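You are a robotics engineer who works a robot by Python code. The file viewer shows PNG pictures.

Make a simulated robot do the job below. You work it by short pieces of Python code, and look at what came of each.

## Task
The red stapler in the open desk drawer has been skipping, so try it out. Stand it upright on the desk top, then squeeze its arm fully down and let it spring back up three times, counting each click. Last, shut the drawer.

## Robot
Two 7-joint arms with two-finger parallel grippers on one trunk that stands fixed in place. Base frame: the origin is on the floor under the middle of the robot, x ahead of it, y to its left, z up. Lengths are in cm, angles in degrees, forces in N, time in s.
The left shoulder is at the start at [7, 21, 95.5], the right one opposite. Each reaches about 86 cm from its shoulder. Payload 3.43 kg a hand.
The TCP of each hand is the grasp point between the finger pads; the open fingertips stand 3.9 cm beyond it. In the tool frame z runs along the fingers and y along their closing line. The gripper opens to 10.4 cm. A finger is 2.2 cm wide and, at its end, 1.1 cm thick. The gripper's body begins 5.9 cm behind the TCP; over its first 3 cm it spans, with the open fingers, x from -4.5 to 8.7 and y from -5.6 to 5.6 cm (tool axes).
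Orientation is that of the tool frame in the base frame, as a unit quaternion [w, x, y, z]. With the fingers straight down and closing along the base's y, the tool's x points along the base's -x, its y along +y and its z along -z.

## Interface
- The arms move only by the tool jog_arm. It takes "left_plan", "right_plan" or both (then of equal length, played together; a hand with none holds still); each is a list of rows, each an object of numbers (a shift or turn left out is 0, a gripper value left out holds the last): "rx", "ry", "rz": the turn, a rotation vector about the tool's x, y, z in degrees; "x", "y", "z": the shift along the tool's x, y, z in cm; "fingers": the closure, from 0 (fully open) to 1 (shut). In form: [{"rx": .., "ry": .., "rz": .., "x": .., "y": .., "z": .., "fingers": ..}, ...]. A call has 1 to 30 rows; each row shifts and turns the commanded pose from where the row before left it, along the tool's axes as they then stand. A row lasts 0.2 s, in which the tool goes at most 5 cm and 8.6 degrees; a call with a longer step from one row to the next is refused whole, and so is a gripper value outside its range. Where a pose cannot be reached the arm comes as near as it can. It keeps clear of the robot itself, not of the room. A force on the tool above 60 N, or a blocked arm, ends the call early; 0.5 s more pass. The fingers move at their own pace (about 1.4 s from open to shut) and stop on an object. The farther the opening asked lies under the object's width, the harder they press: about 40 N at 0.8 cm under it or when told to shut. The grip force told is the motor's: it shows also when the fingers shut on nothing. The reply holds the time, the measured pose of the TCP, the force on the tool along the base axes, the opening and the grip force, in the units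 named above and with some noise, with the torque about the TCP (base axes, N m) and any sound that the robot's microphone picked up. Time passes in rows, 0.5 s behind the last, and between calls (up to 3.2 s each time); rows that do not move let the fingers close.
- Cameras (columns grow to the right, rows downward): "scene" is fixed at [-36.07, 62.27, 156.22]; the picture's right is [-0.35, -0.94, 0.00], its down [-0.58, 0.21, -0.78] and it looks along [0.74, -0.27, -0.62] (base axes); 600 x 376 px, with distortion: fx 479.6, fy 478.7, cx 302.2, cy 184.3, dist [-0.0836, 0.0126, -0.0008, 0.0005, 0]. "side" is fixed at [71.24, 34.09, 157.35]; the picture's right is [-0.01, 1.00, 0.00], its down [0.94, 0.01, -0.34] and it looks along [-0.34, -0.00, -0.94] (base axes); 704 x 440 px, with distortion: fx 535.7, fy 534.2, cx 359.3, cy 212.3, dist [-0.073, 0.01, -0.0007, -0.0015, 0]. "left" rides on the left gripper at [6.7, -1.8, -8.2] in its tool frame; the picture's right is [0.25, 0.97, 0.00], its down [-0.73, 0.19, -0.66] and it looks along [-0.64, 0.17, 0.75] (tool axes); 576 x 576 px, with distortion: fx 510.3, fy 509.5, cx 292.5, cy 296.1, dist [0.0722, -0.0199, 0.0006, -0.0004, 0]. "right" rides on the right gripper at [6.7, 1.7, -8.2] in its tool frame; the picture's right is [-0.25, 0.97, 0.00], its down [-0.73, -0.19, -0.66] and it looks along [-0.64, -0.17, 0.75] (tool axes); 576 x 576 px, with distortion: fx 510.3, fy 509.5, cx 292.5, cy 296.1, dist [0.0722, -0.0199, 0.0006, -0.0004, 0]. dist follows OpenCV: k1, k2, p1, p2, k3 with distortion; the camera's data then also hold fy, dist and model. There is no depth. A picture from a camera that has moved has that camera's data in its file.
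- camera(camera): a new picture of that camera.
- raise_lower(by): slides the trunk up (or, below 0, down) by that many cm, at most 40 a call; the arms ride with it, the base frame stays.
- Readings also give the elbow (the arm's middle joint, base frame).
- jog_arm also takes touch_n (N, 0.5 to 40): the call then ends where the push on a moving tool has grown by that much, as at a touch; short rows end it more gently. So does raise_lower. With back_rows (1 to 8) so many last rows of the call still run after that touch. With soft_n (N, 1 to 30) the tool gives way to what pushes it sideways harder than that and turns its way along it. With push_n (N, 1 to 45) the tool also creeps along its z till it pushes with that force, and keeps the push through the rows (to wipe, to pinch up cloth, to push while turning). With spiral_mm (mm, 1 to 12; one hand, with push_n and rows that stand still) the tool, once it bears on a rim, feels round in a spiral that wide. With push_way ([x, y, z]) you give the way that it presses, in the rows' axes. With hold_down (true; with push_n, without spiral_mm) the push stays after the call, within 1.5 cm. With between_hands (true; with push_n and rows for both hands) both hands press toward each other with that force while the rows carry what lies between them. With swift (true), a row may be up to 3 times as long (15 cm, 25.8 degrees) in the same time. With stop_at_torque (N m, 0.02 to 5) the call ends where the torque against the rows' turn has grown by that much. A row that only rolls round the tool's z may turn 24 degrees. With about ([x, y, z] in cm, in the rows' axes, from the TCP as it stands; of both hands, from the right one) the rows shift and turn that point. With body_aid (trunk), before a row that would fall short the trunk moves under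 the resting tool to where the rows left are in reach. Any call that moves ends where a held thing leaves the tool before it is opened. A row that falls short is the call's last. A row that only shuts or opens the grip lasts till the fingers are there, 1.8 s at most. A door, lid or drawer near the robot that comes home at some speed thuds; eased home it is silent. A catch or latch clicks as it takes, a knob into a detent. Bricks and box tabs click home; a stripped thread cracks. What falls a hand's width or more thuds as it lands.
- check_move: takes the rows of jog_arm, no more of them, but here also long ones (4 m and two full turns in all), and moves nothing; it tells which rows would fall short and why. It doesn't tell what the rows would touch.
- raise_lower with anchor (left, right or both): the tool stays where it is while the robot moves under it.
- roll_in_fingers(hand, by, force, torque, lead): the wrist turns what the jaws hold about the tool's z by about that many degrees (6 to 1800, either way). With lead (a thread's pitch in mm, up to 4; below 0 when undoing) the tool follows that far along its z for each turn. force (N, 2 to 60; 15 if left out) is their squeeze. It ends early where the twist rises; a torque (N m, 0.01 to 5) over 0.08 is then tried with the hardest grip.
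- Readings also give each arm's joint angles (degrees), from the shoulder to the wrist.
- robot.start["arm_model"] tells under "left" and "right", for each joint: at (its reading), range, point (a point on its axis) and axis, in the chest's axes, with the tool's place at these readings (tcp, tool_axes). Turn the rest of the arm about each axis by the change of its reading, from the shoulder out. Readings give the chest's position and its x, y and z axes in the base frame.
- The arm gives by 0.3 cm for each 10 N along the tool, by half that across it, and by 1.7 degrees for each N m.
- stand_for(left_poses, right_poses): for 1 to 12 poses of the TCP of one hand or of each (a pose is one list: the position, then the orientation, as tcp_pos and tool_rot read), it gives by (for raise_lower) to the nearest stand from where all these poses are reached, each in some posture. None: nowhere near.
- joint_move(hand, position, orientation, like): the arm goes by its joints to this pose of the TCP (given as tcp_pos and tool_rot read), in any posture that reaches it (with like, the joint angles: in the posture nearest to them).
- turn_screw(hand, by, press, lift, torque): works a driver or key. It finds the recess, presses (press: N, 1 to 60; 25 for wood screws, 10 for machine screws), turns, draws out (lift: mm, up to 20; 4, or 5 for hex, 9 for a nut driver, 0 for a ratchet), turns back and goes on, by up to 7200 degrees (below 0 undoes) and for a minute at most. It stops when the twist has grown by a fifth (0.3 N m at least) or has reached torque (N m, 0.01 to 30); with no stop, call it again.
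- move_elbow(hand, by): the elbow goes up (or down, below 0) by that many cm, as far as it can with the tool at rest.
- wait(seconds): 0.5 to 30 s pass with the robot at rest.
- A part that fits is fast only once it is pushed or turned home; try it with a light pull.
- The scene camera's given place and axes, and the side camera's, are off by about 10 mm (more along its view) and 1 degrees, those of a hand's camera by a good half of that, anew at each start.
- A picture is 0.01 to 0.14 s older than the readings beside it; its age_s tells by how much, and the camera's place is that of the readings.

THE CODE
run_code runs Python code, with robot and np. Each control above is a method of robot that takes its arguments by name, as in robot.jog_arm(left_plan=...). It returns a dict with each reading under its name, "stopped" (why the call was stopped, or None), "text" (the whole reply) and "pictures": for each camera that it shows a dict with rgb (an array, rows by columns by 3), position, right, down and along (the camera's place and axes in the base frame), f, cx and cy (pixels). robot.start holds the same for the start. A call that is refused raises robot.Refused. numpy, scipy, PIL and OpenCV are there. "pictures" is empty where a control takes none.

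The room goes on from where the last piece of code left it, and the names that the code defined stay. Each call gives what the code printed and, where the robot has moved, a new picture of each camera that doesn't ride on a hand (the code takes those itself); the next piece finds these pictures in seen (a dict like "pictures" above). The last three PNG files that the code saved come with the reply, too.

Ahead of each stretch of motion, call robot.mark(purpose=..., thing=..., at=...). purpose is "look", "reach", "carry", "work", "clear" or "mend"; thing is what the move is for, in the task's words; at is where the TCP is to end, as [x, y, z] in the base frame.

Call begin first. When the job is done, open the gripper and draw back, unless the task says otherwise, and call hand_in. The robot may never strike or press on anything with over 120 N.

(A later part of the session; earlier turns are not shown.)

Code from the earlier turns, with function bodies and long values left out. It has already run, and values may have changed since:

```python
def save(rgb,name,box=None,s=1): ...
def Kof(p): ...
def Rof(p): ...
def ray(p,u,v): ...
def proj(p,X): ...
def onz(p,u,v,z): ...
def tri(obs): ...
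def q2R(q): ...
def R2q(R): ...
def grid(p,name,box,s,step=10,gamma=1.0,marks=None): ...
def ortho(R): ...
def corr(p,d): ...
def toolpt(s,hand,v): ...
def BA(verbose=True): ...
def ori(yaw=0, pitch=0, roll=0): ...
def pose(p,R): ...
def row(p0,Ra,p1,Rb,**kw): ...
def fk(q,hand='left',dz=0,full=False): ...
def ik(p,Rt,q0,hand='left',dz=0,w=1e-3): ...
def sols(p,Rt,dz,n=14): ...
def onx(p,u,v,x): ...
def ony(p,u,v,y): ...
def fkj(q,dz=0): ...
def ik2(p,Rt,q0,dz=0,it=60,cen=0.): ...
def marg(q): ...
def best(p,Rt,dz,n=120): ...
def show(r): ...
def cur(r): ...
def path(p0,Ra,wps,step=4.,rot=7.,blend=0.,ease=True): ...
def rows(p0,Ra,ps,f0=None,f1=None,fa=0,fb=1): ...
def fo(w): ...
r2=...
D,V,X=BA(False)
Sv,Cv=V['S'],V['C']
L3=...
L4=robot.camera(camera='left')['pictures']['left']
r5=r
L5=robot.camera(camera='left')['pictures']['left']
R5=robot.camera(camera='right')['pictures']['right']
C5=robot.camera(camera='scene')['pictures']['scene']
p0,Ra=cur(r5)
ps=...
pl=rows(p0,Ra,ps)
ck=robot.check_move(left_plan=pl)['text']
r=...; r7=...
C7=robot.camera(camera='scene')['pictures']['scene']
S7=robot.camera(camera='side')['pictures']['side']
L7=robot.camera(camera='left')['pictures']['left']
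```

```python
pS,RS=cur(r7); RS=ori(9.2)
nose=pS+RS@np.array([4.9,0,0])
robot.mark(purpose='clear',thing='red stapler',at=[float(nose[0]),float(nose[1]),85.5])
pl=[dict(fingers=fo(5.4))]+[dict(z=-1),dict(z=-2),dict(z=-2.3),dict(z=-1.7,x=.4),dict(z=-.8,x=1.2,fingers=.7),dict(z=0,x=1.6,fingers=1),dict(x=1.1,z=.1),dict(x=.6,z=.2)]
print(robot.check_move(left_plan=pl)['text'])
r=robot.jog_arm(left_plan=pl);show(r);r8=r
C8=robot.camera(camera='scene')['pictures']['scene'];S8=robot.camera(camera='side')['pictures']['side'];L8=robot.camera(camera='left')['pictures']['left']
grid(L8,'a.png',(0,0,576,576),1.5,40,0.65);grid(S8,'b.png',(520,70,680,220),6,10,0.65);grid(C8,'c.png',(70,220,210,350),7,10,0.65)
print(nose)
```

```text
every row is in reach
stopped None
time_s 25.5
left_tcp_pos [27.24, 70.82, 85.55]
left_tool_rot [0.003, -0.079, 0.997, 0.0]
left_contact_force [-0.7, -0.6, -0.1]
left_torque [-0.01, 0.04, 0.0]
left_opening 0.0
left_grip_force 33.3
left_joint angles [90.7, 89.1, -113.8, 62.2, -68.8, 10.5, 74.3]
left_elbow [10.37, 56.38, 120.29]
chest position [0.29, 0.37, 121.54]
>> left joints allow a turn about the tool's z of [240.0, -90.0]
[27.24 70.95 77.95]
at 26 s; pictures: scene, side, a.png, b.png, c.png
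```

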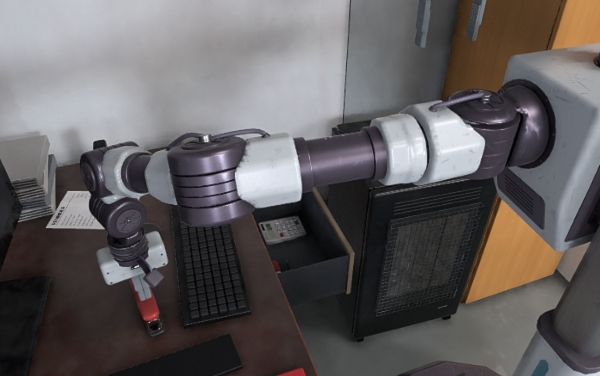

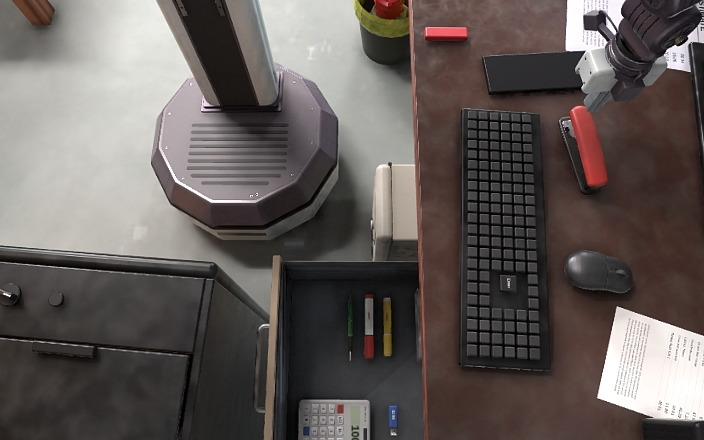

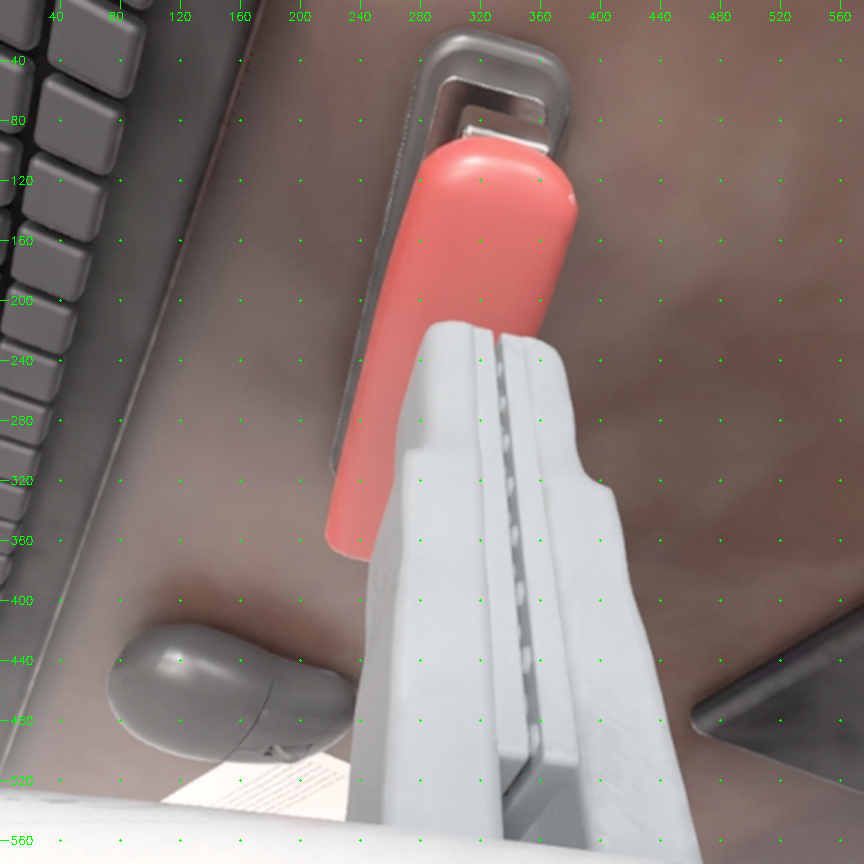

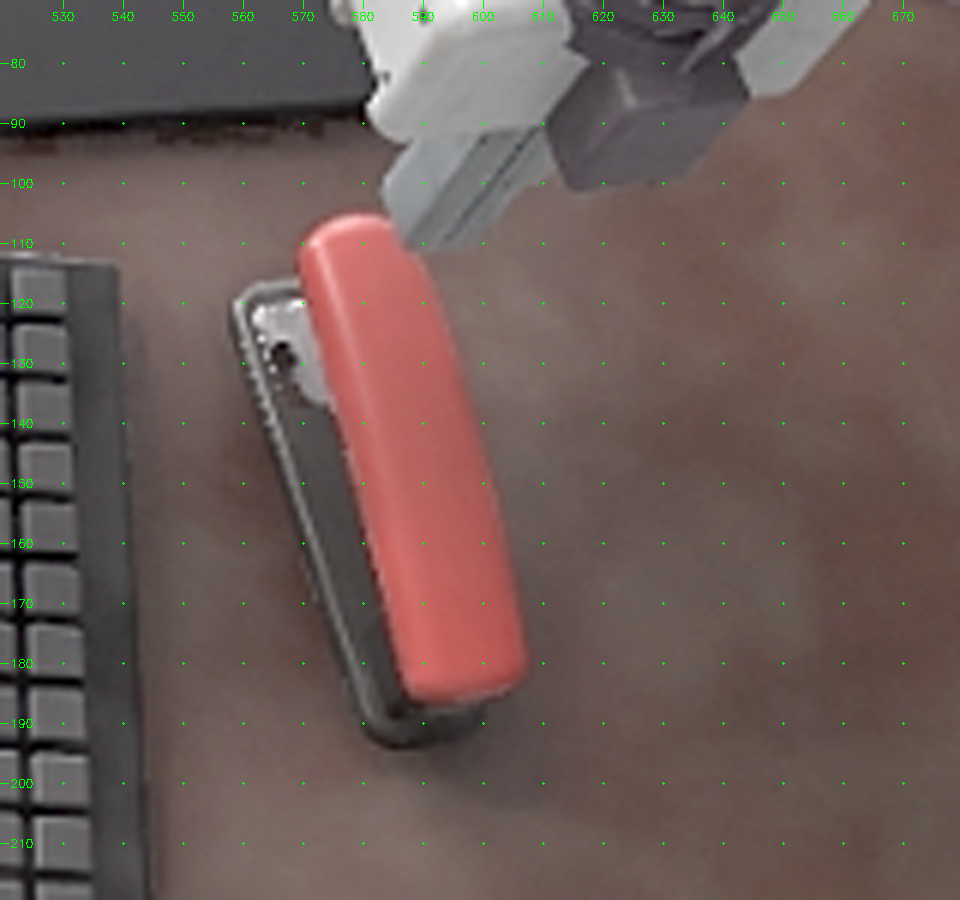

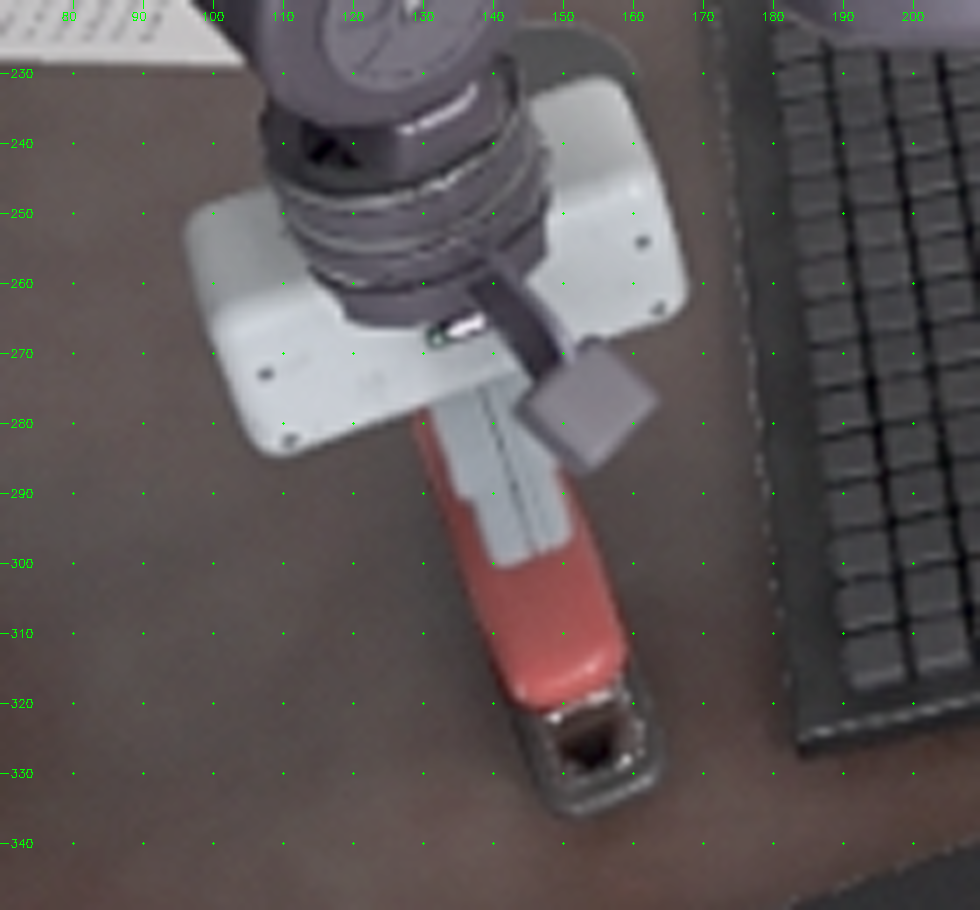

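```python
p0,Ra=cur(r8);V8=corr(L8,D['left'])
pts_=[Ra.T@(onz(V8,u,v,79.0)-p0) for u,v in[(283,105),(385,140),(333,92)]]
print(pts_, tri([(V8,333,92),(Sv,578.5,105.5),(Cv,151.5,318.5)]))
dy=(pts_[0][1]+pts_[1][1])/2;print(dy)
if abs(dy)<.4 and 1.3<pts_[2][0]<3.2:
    robot.mark(purpose='work',thing="stapler's arm",at=[27.2,70.9,81.5])
    pl=[dict(z=.5,y=float(dy)/2)]*2+[dict(z=.3)]*16
    r=robot.jog_arm(left_plan=pl,touch_n=25);show(r);r9=r;print(r['text'])
    C9=robot.camera(camera='scene')['pictures']['scene'];S9=robot.camera(camera='side')['pictures']['side'];L9=robot.camera(camera='left')['pictures']['left']
    grid(L9,'a.png',(0,0,576,576),1.5,40,0.65);grid(S9,'b.png',(520,70,680,220),6,10,0.65);grid(C9,'c.png',(70,220,210,350),7,10,0.65)
```

```text
[array([ 1.76, -1.47,  6.54]), array([1.54, 1.67, 6.54]), array([ 2.46, -0.23,  6.54])] (array([24.92, 70.63, 78.94]), [array([12.9,  6.5]), array([-1.6,  0.1]), array([ 0.8, -0.4])])
0.09874867745410143
stopped None
time_s 29.4
left_tcp_pos [27.05, 70.91, 80.42]
left_tool_rot [0.006, -0.081, 0.997, 0.003]
left_contact_force [-5.9, 0.1, 20.5]
left_torque [0.07, -0.13, 0.0]
left_opening 0.0
left_grip_force 34.9
left_joint angles [79.3, 84.7, -118.4, 59.5, -53.8, 17.6, 80.3]
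left_elbow [12.46, 56.02, 119.13]
chest position [0.03, -0.05, 121.52]
>> left joints allow a turn about the tool's z of [260.0, -90.0]
>> heard thud
time_s: 29.4
left_tcp_pos: [27.05, 70.91, 80.42]
left_tool_rot: [0.006, -0.081, 0.997, 0.003]
left_contact_force: [-5.9, 0.1, 20.5]
left_torque: [0.07, -0.13, 0.0]
left_opening: 0.0
left_grip_force: 34.9
left_joint angles: [79.3, 84.7, -118.4, 59.5, -53.8, 17.6, 80.3]
left_elbow: [12.46, 56.02, 119.13]
right_tcp_pos: [37.19, 6.19, 125.26]
right_tool_rot: [0.0, 0.0, 1.0, -0.001]
right_contact_force: [1.0, -0.7, 1.1]
right_torque: [-0.02, 0.03, -0.01]
right_opening: 10.4
right_grip_force: 0.0
right_joint angles: [150.4, -1.8, -105.9, 95.2, -63.0, 58.3, -167.1]
right_elbow: [25.17, -17.11, 151.9]
left joints allow a turn about the tool's z of: [260.0, -90.0]
trunk travel left (down, up): [-71.0, 23.0]
chest position: [0.03, -0.05, 121.52]
chest axes: [[1.0, 0.0003, -0.0006], [-0.0003, 1.0, -0.0002], [0.0006, 0.0002, 1.0]]
heard: thud
at 29 s; pictures: scene, side, a.png, b.png, c.png
```

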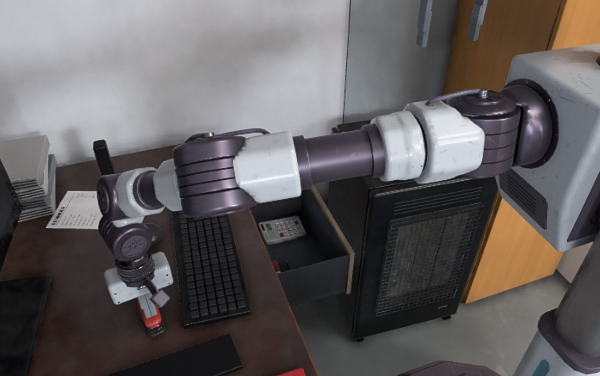

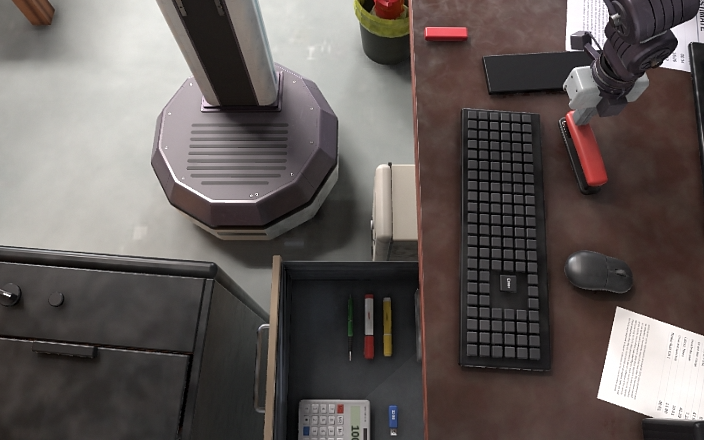

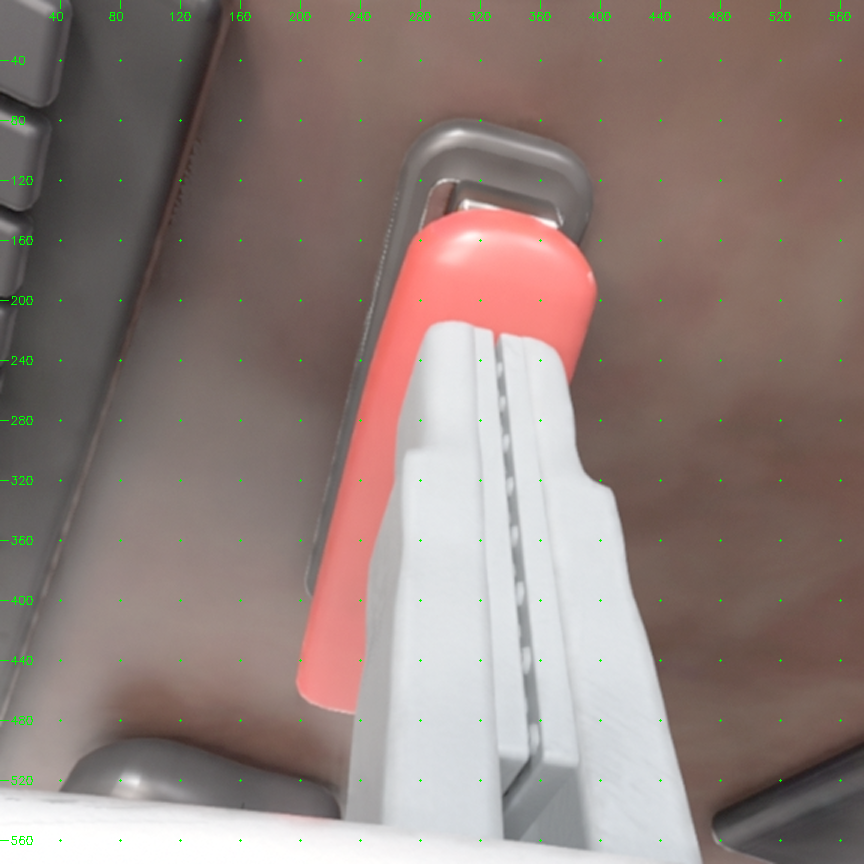

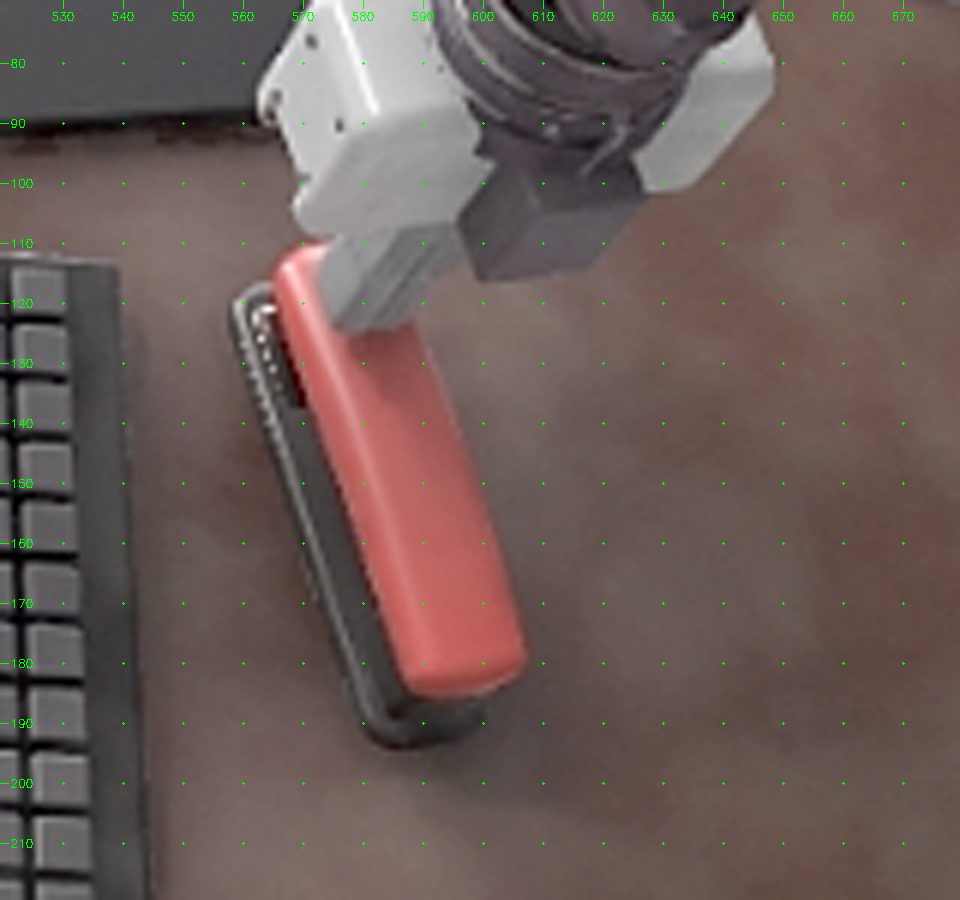

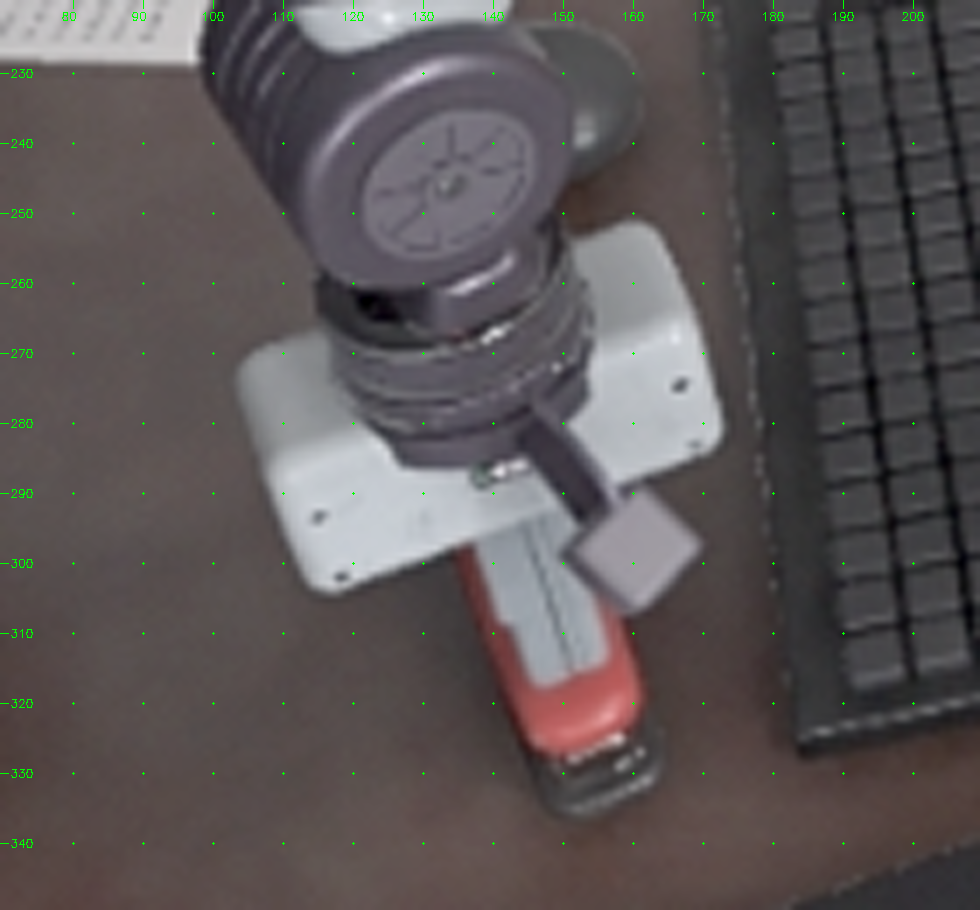

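```python
robot.mark(purpose='work',thing="stapler's arm",at=[27.1,70.9,80.3])
r=robot.jog_arm(left_plan=[dict(z=.125,x=.02)]*4,touch_n=20);show(r);r10=r
C10=robot.camera(camera='scene')['pictures']['scene'];S10=robot.camera(camera='side')['pictures']['side'];L10=robot.camera(camera='left')['pictures']['left']
grid(L10,'a.png',(0,0,576,576),1.5,40,0.65);grid(S10,'b.png',(520,70,680,220),6,10,0.65);grid(C10,'c.png',(70,220,210,350),7,10,0.65)
```

```text
stopped None
time_s 30.5
left_tcp_pos [27.05, 70.91, 80.39]
left_tool_rot [0.011, -0.081, 0.997, 0.003]
left_contact_force [-4.4, 0.2, 33.9]
left_torque [0.09, -0.25, 0.0]
left_opening 0.0
left_grip_force 34.5
left_joint angles [78.5, 84.7, -118.4, 59.1, -52.7, 18.3, 80.4]
left_elbow [12.21, 56.02, 119.11]
chest position [-0.01, -0.21, 121.47]
>> left joints allow a turn about the tool's z of [260.0, -90.0]
at 31 s; pictures: scene, side, a.png, b.png, c.png
```

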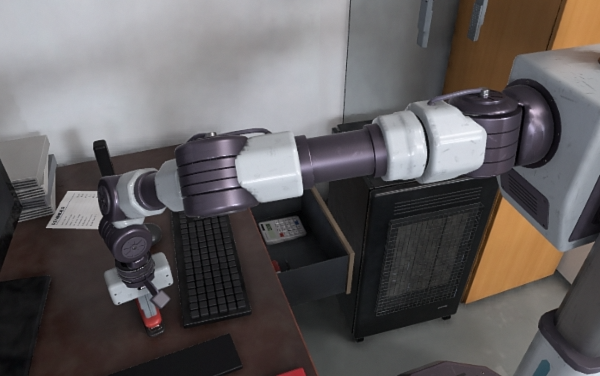

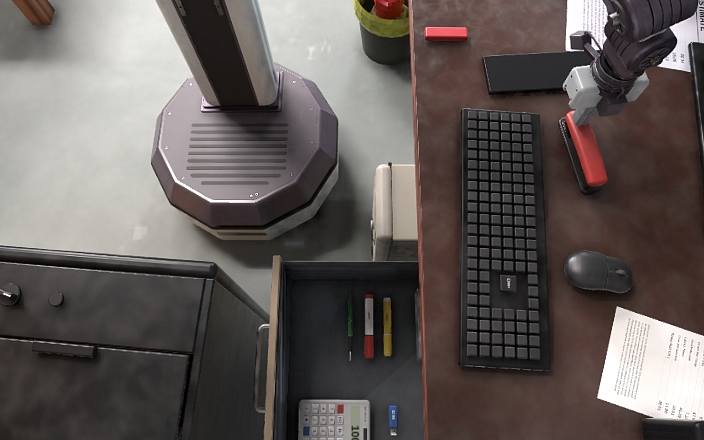

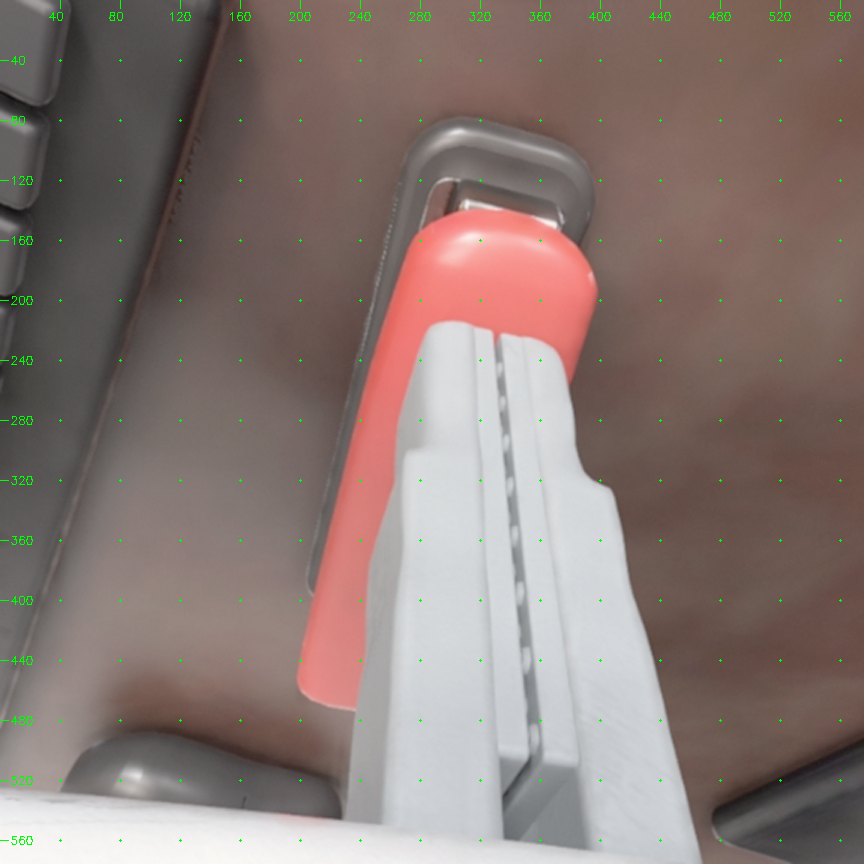

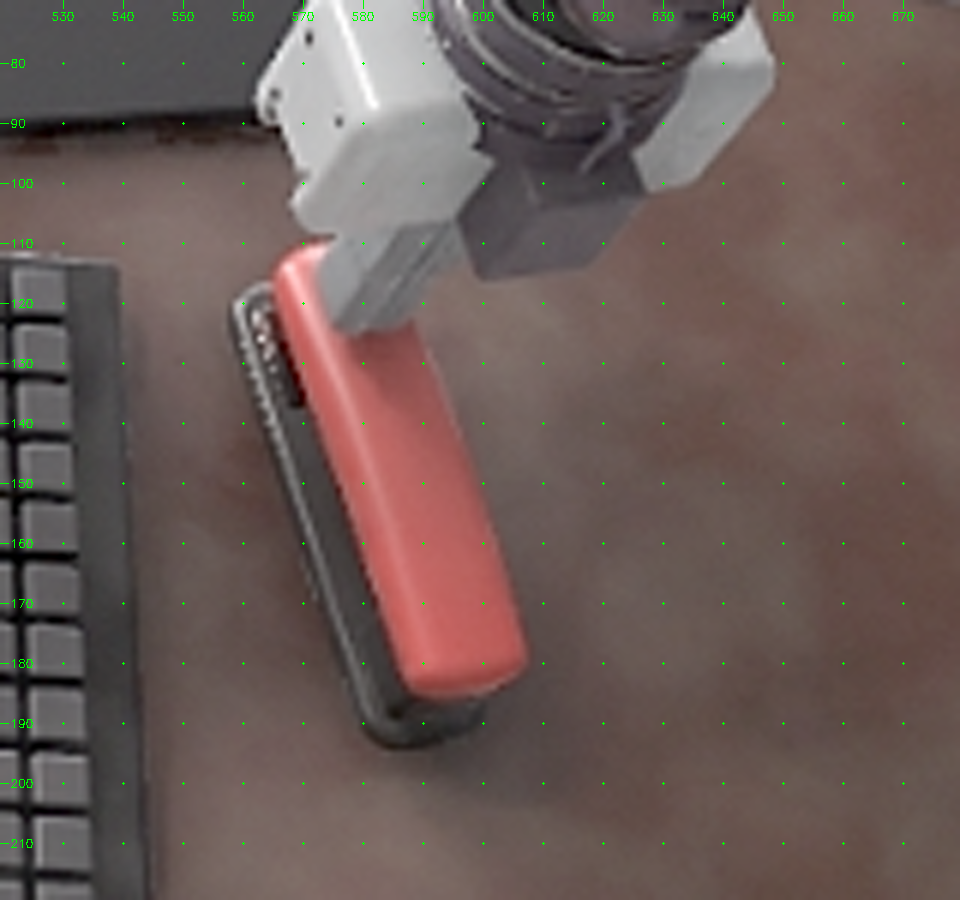

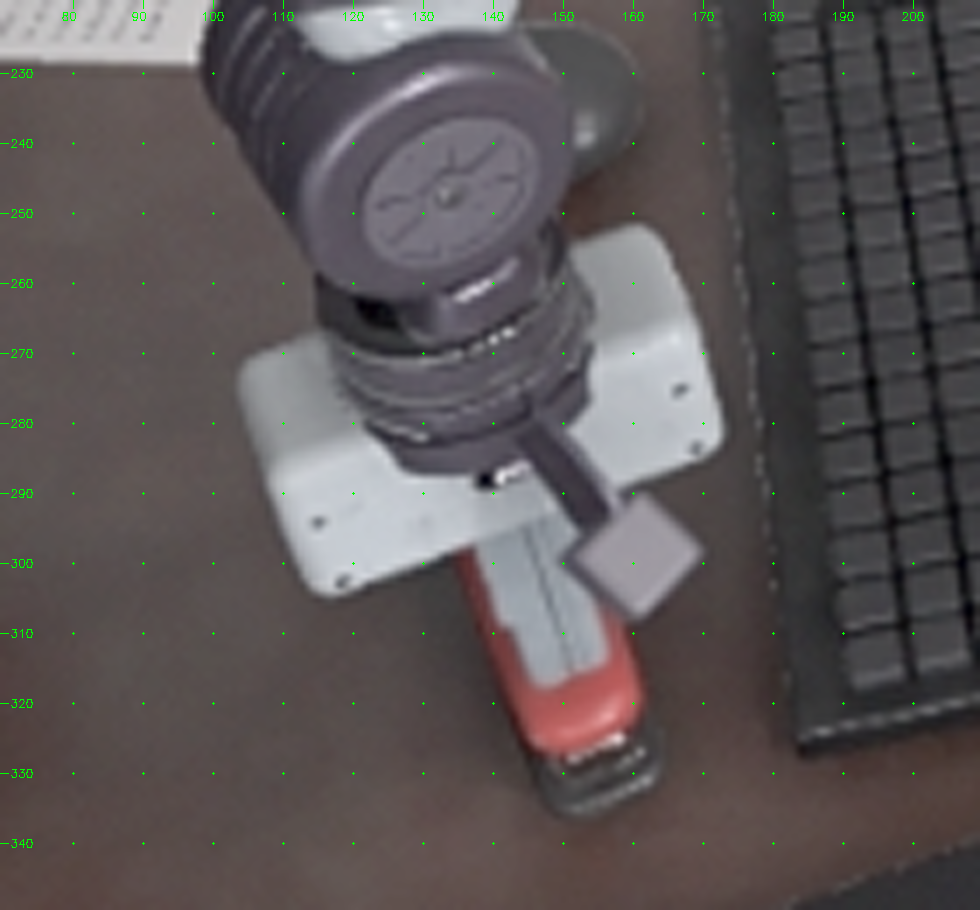

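```python
def redtop(p):
    a=np.asarray(p['rgb']).astype(int)[295:340,135:170];m=(a[...,0]>1.6*a[...,1])&(a[...,0]>90)
    return 295+np.nonzero(m.sum(1)>=3)[0].max()
robot.mark(purpose='work',thing="stapler's arm",at=[27.2,70.9,84.3])
r=robot.jog_arm(left_plan=[dict(z=-.8,x=-.08),dict(z=-1.2),dict(z=-1.2),dict(z=-1.2),dict(z=-.65)]);show(r);r11=r
C11=robot.camera(camera='scene')['pictures']['scene'];S11=robot.camera(camera='side')['pictures']['side'];L11=robot.camera(camera='left')['pictures']['left']
print([redtop(c) for c in (C8,C9,C10,C11)])
grid(L11,'a.png',(0,0,576,576),1.5,40,0.65);grid(S11,'b.png',(520,70,680,220),6,10,0.65)
```

```text
stopped None
time_s 32.8
left_tcp_pos [27.31, 71.02, 84.06]
left_tool_rot [0.002, -0.079, 0.997, 0.0]
left_contact_force [-1.2, -0.6, -0.8]
left_torque [-0.03, 0.0, 0.01]
left_opening 0.0
left_grip_force 38.7
left_joint angles [85.9, 88.0, -112.9, 61.3, -65.3, 12.5, 75.2]
left_elbow [10.97, 56.3, 120.28]
chest position [0.33, 0.39, 121.51]
>> left joints allow a turn about the tool's z of [250.0, -90.0]
[np.int64(320), np.int64(327), np.int64(327), np.int64(320)]
at 33 s; pictures: scene, side, a.png, b.png
```

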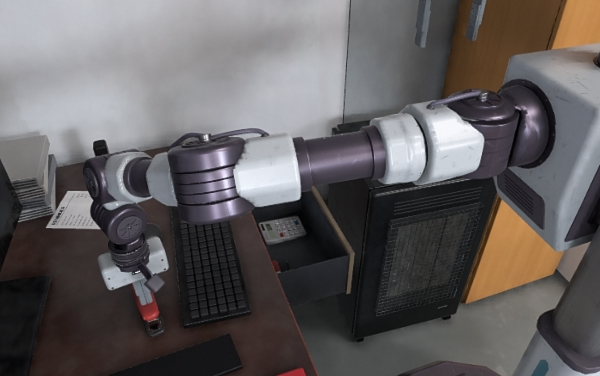

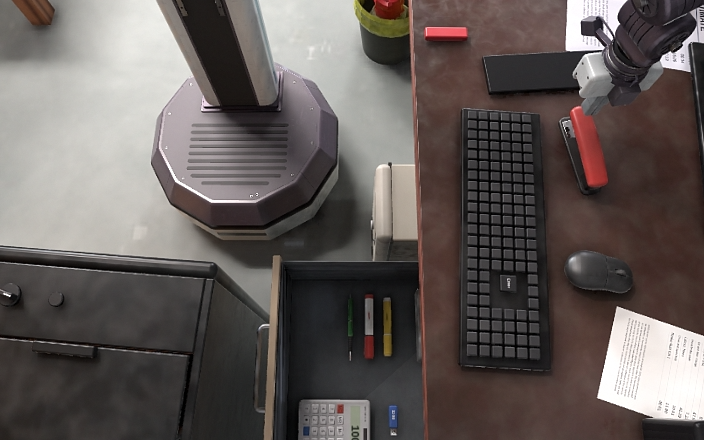

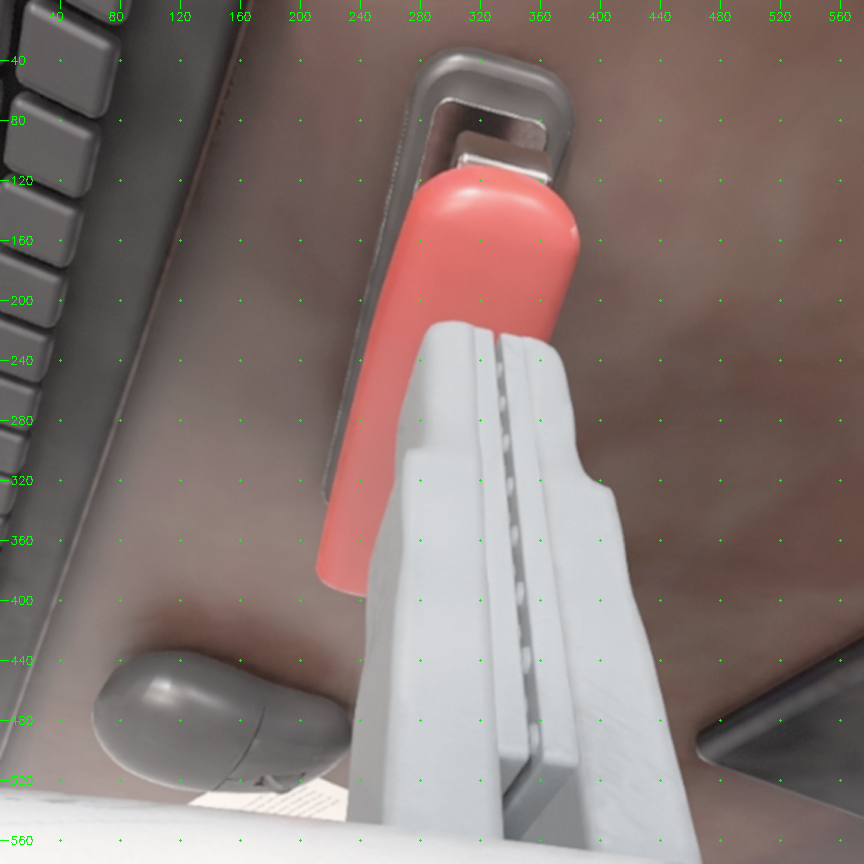

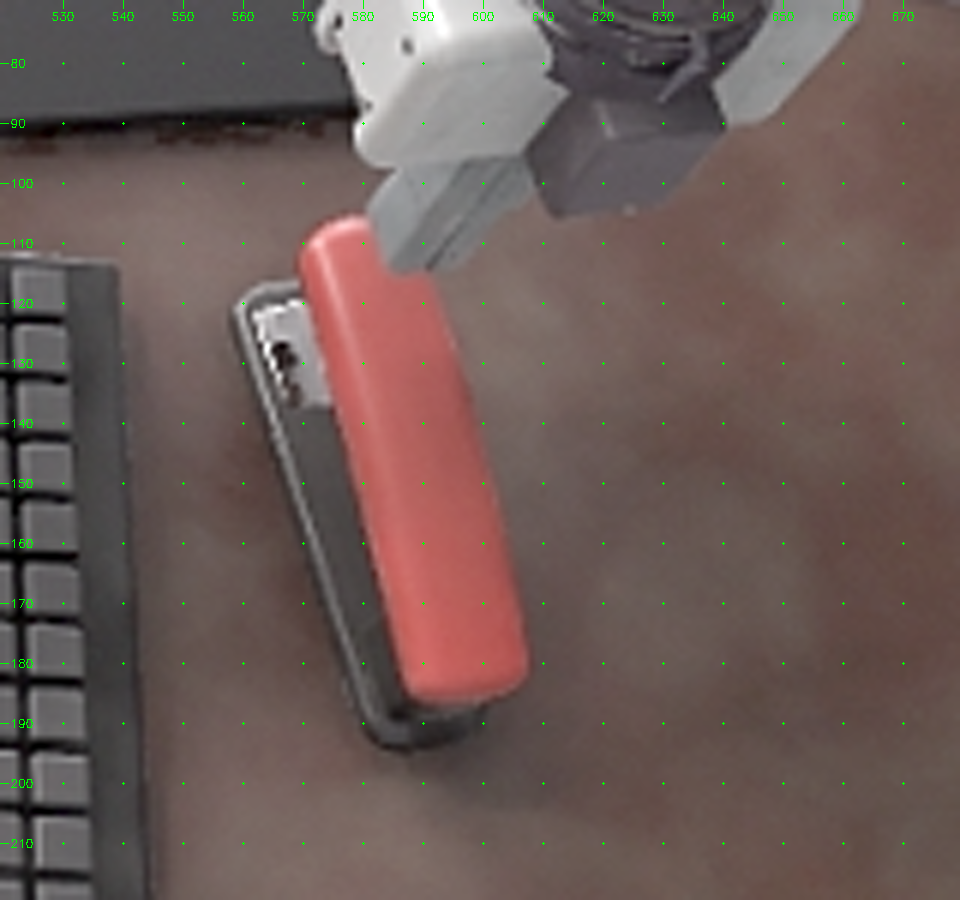

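```python
down=[dict(z=.6),dict(z=.8),dict(z=.7),dict(z=.6,x=.05),dict(z=.5,x=.05),dict(z=.4,x=.05)]+[dict(z=.3)]*4+[dict(z=.15)]
up=[dict(z=-.8),dict(z=-1.2,x=-.08),dict(z=-1.2,x=-.07),dict(z=-1.1),dict(z=-.65)]
robot.mark(purpose='work',thing="stapler's arm",at=[27.1,70.9,80.4])
r=robot.jog_arm(left_plan=down,touch_n=40);show(r);r12=r
C12=robot.camera(camera='scene')['pictures']['scene'];L12=robot.camera(camera='left')['pictures']['left']
print(redtop(C12));grid(L12,'a.png',(0,0,576,576),1.5,40,0.65)
if r['stopped'] is None and r['left_tcp_pos'][2]<80.55 and r['left_contact_force'][2]>22:
    robot.mark(purpose='work',thing="stapler's arm",at=[27.3,71.0,84.1])
    r=robot.jog_arm(left_plan=up);show(r);r13=r
    C13=robot.camera(camera='scene')['pictures']['scene'];L13=robot.camera(camera='left')['pictures']['left']
    print(redtop(C13));grid(L13,'b.png',(0,0,576,576),1.5,40,0.65)
```

```text
stopped None
time_s 35.5
left_tcp_pos [26.95, 70.72, 80.31]
left_tool_rot [0.009, -0.081, 0.997, 0.002]
left_contact_force [-6.2, -1.7, 34.1]
left_torque [0.03, -0.26, -0.03]
left_opening 0.0
left_grip_force 34.0
left_joint angles [76.6, 84.6, -116.1, 59.0, -53.2, 18.0, 80.1]
left_elbow [12.63, 56.04, 118.96]
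chest position [0.01, -0.11, 121.48]
>> left joints allow a turn about the tool's z of [260.0, -90.0]
>> heard thud
326
stopped None
time_s 37.0
left_tcp_pos [27.35, 70.92, 84.18]
left_tool_rot [0.003, -0.079, 0.997, 0.001]
left_contact_force [-0.4, 0.3, 0.0]
left_torque [0.01, 0.03, 0.01]
left_opening 0.0
left_grip_force 39.2
left_joint angles [83.8, 88.2, -110.4, 61.8, -65.5, 12.1, 75.3]
left_elbow [10.77, 56.41, 119.99]
chest position [0.21, 0.28, 121.6]
>> left joints allow a turn about the tool's z of [240.0, -90.0]
320
at 37 s; pictures: scene, side, a.png, b.png
```

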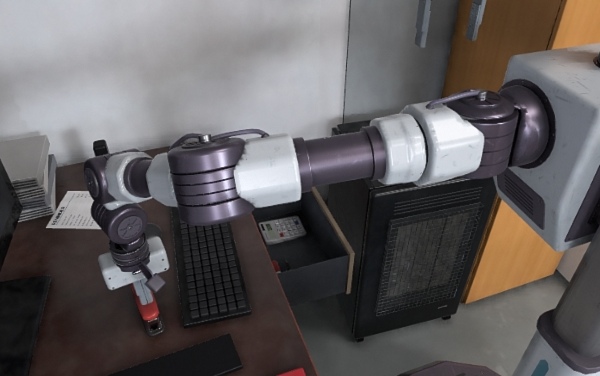

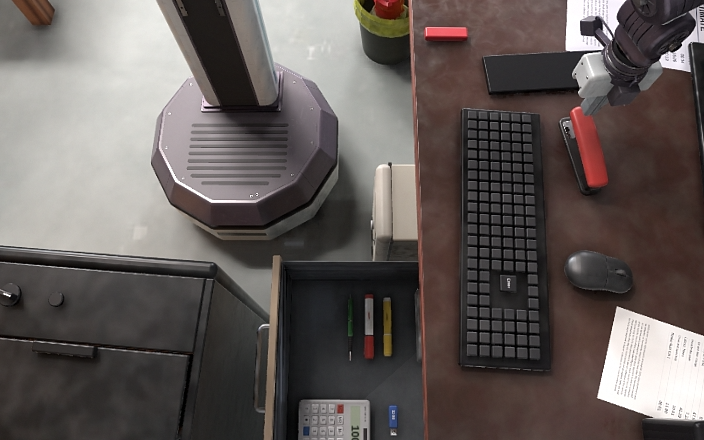

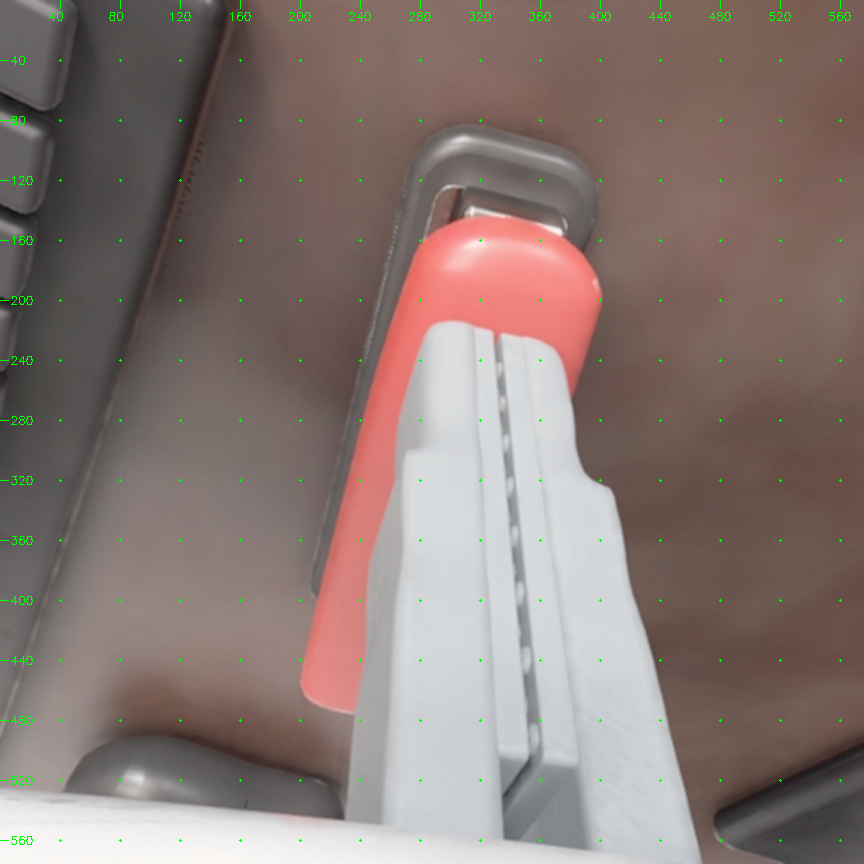

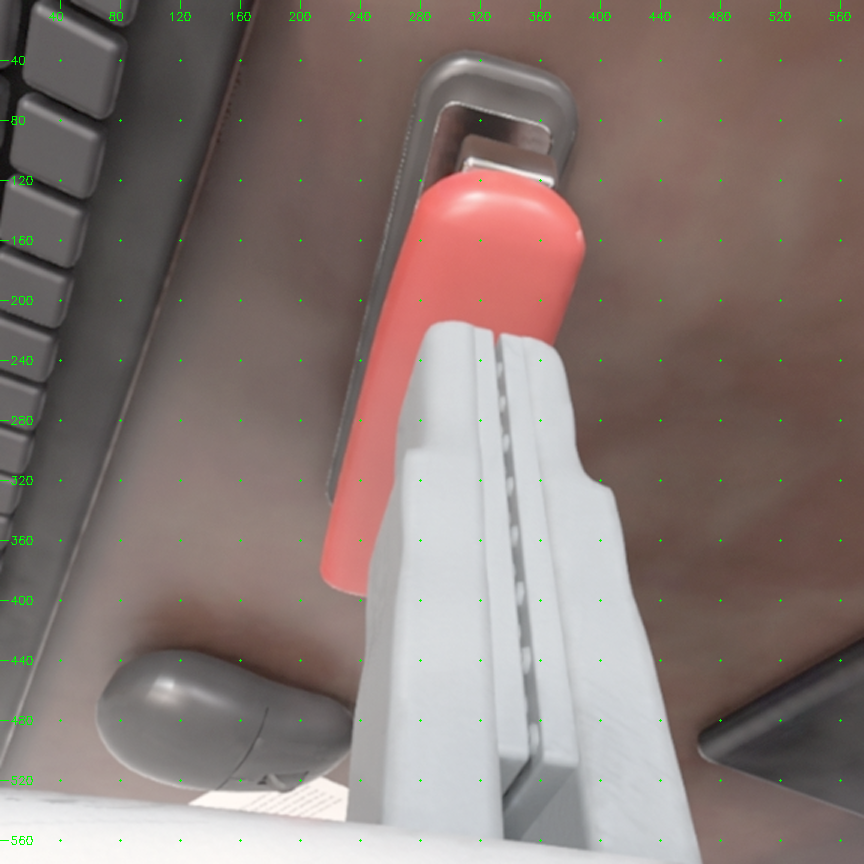

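```python
robot.mark(purpose='work',thing="stapler's arm",at=[27.1,70.9,80.3])
down3=[dict(z=.6,y=.08),dict(z=.8),dict(z=.7),dict(z=.6,x=.05),dict(z=.5,x=.05),dict(z=.4,x=.05)]+[dict(z=.3)]*5+[dict(z=.2),dict(z=.15)]
r=robot.jog_arm(left_plan=down3);show(r);r14=r
C14=robot.camera(camera='scene')['pictures']['scene'];L14=robot.camera(camera='left')['pictures']['left']
print(redtop(C14));grid(L14,'a.png',(0,0,576,576),1.5,40,0.65)
```

```text
stopped None
time_s 39.7
left_tcp_pos [27.11, 71.03, 80.48]
left_tool_rot [0.012, -0.082, 0.997, 0.004]
left_contact_force [-5.8, 0.9, 41.9]
left_torque [0.09, -0.35, -0.06]
left_opening 0.0
left_grip_force 34.5
left_joint angles [74.1, 84.4, -113.6, 58.1, -52.9, 18.4, 79.8]
left_elbow [12.5, 55.77, 118.88]
chest position [-0.02, -0.35, 121.53]
>> left joints allow a turn about the tool's z of [260.0, -90.0]
>> heard thud
326
at 40 s; pictures: scene, side, a.png
```

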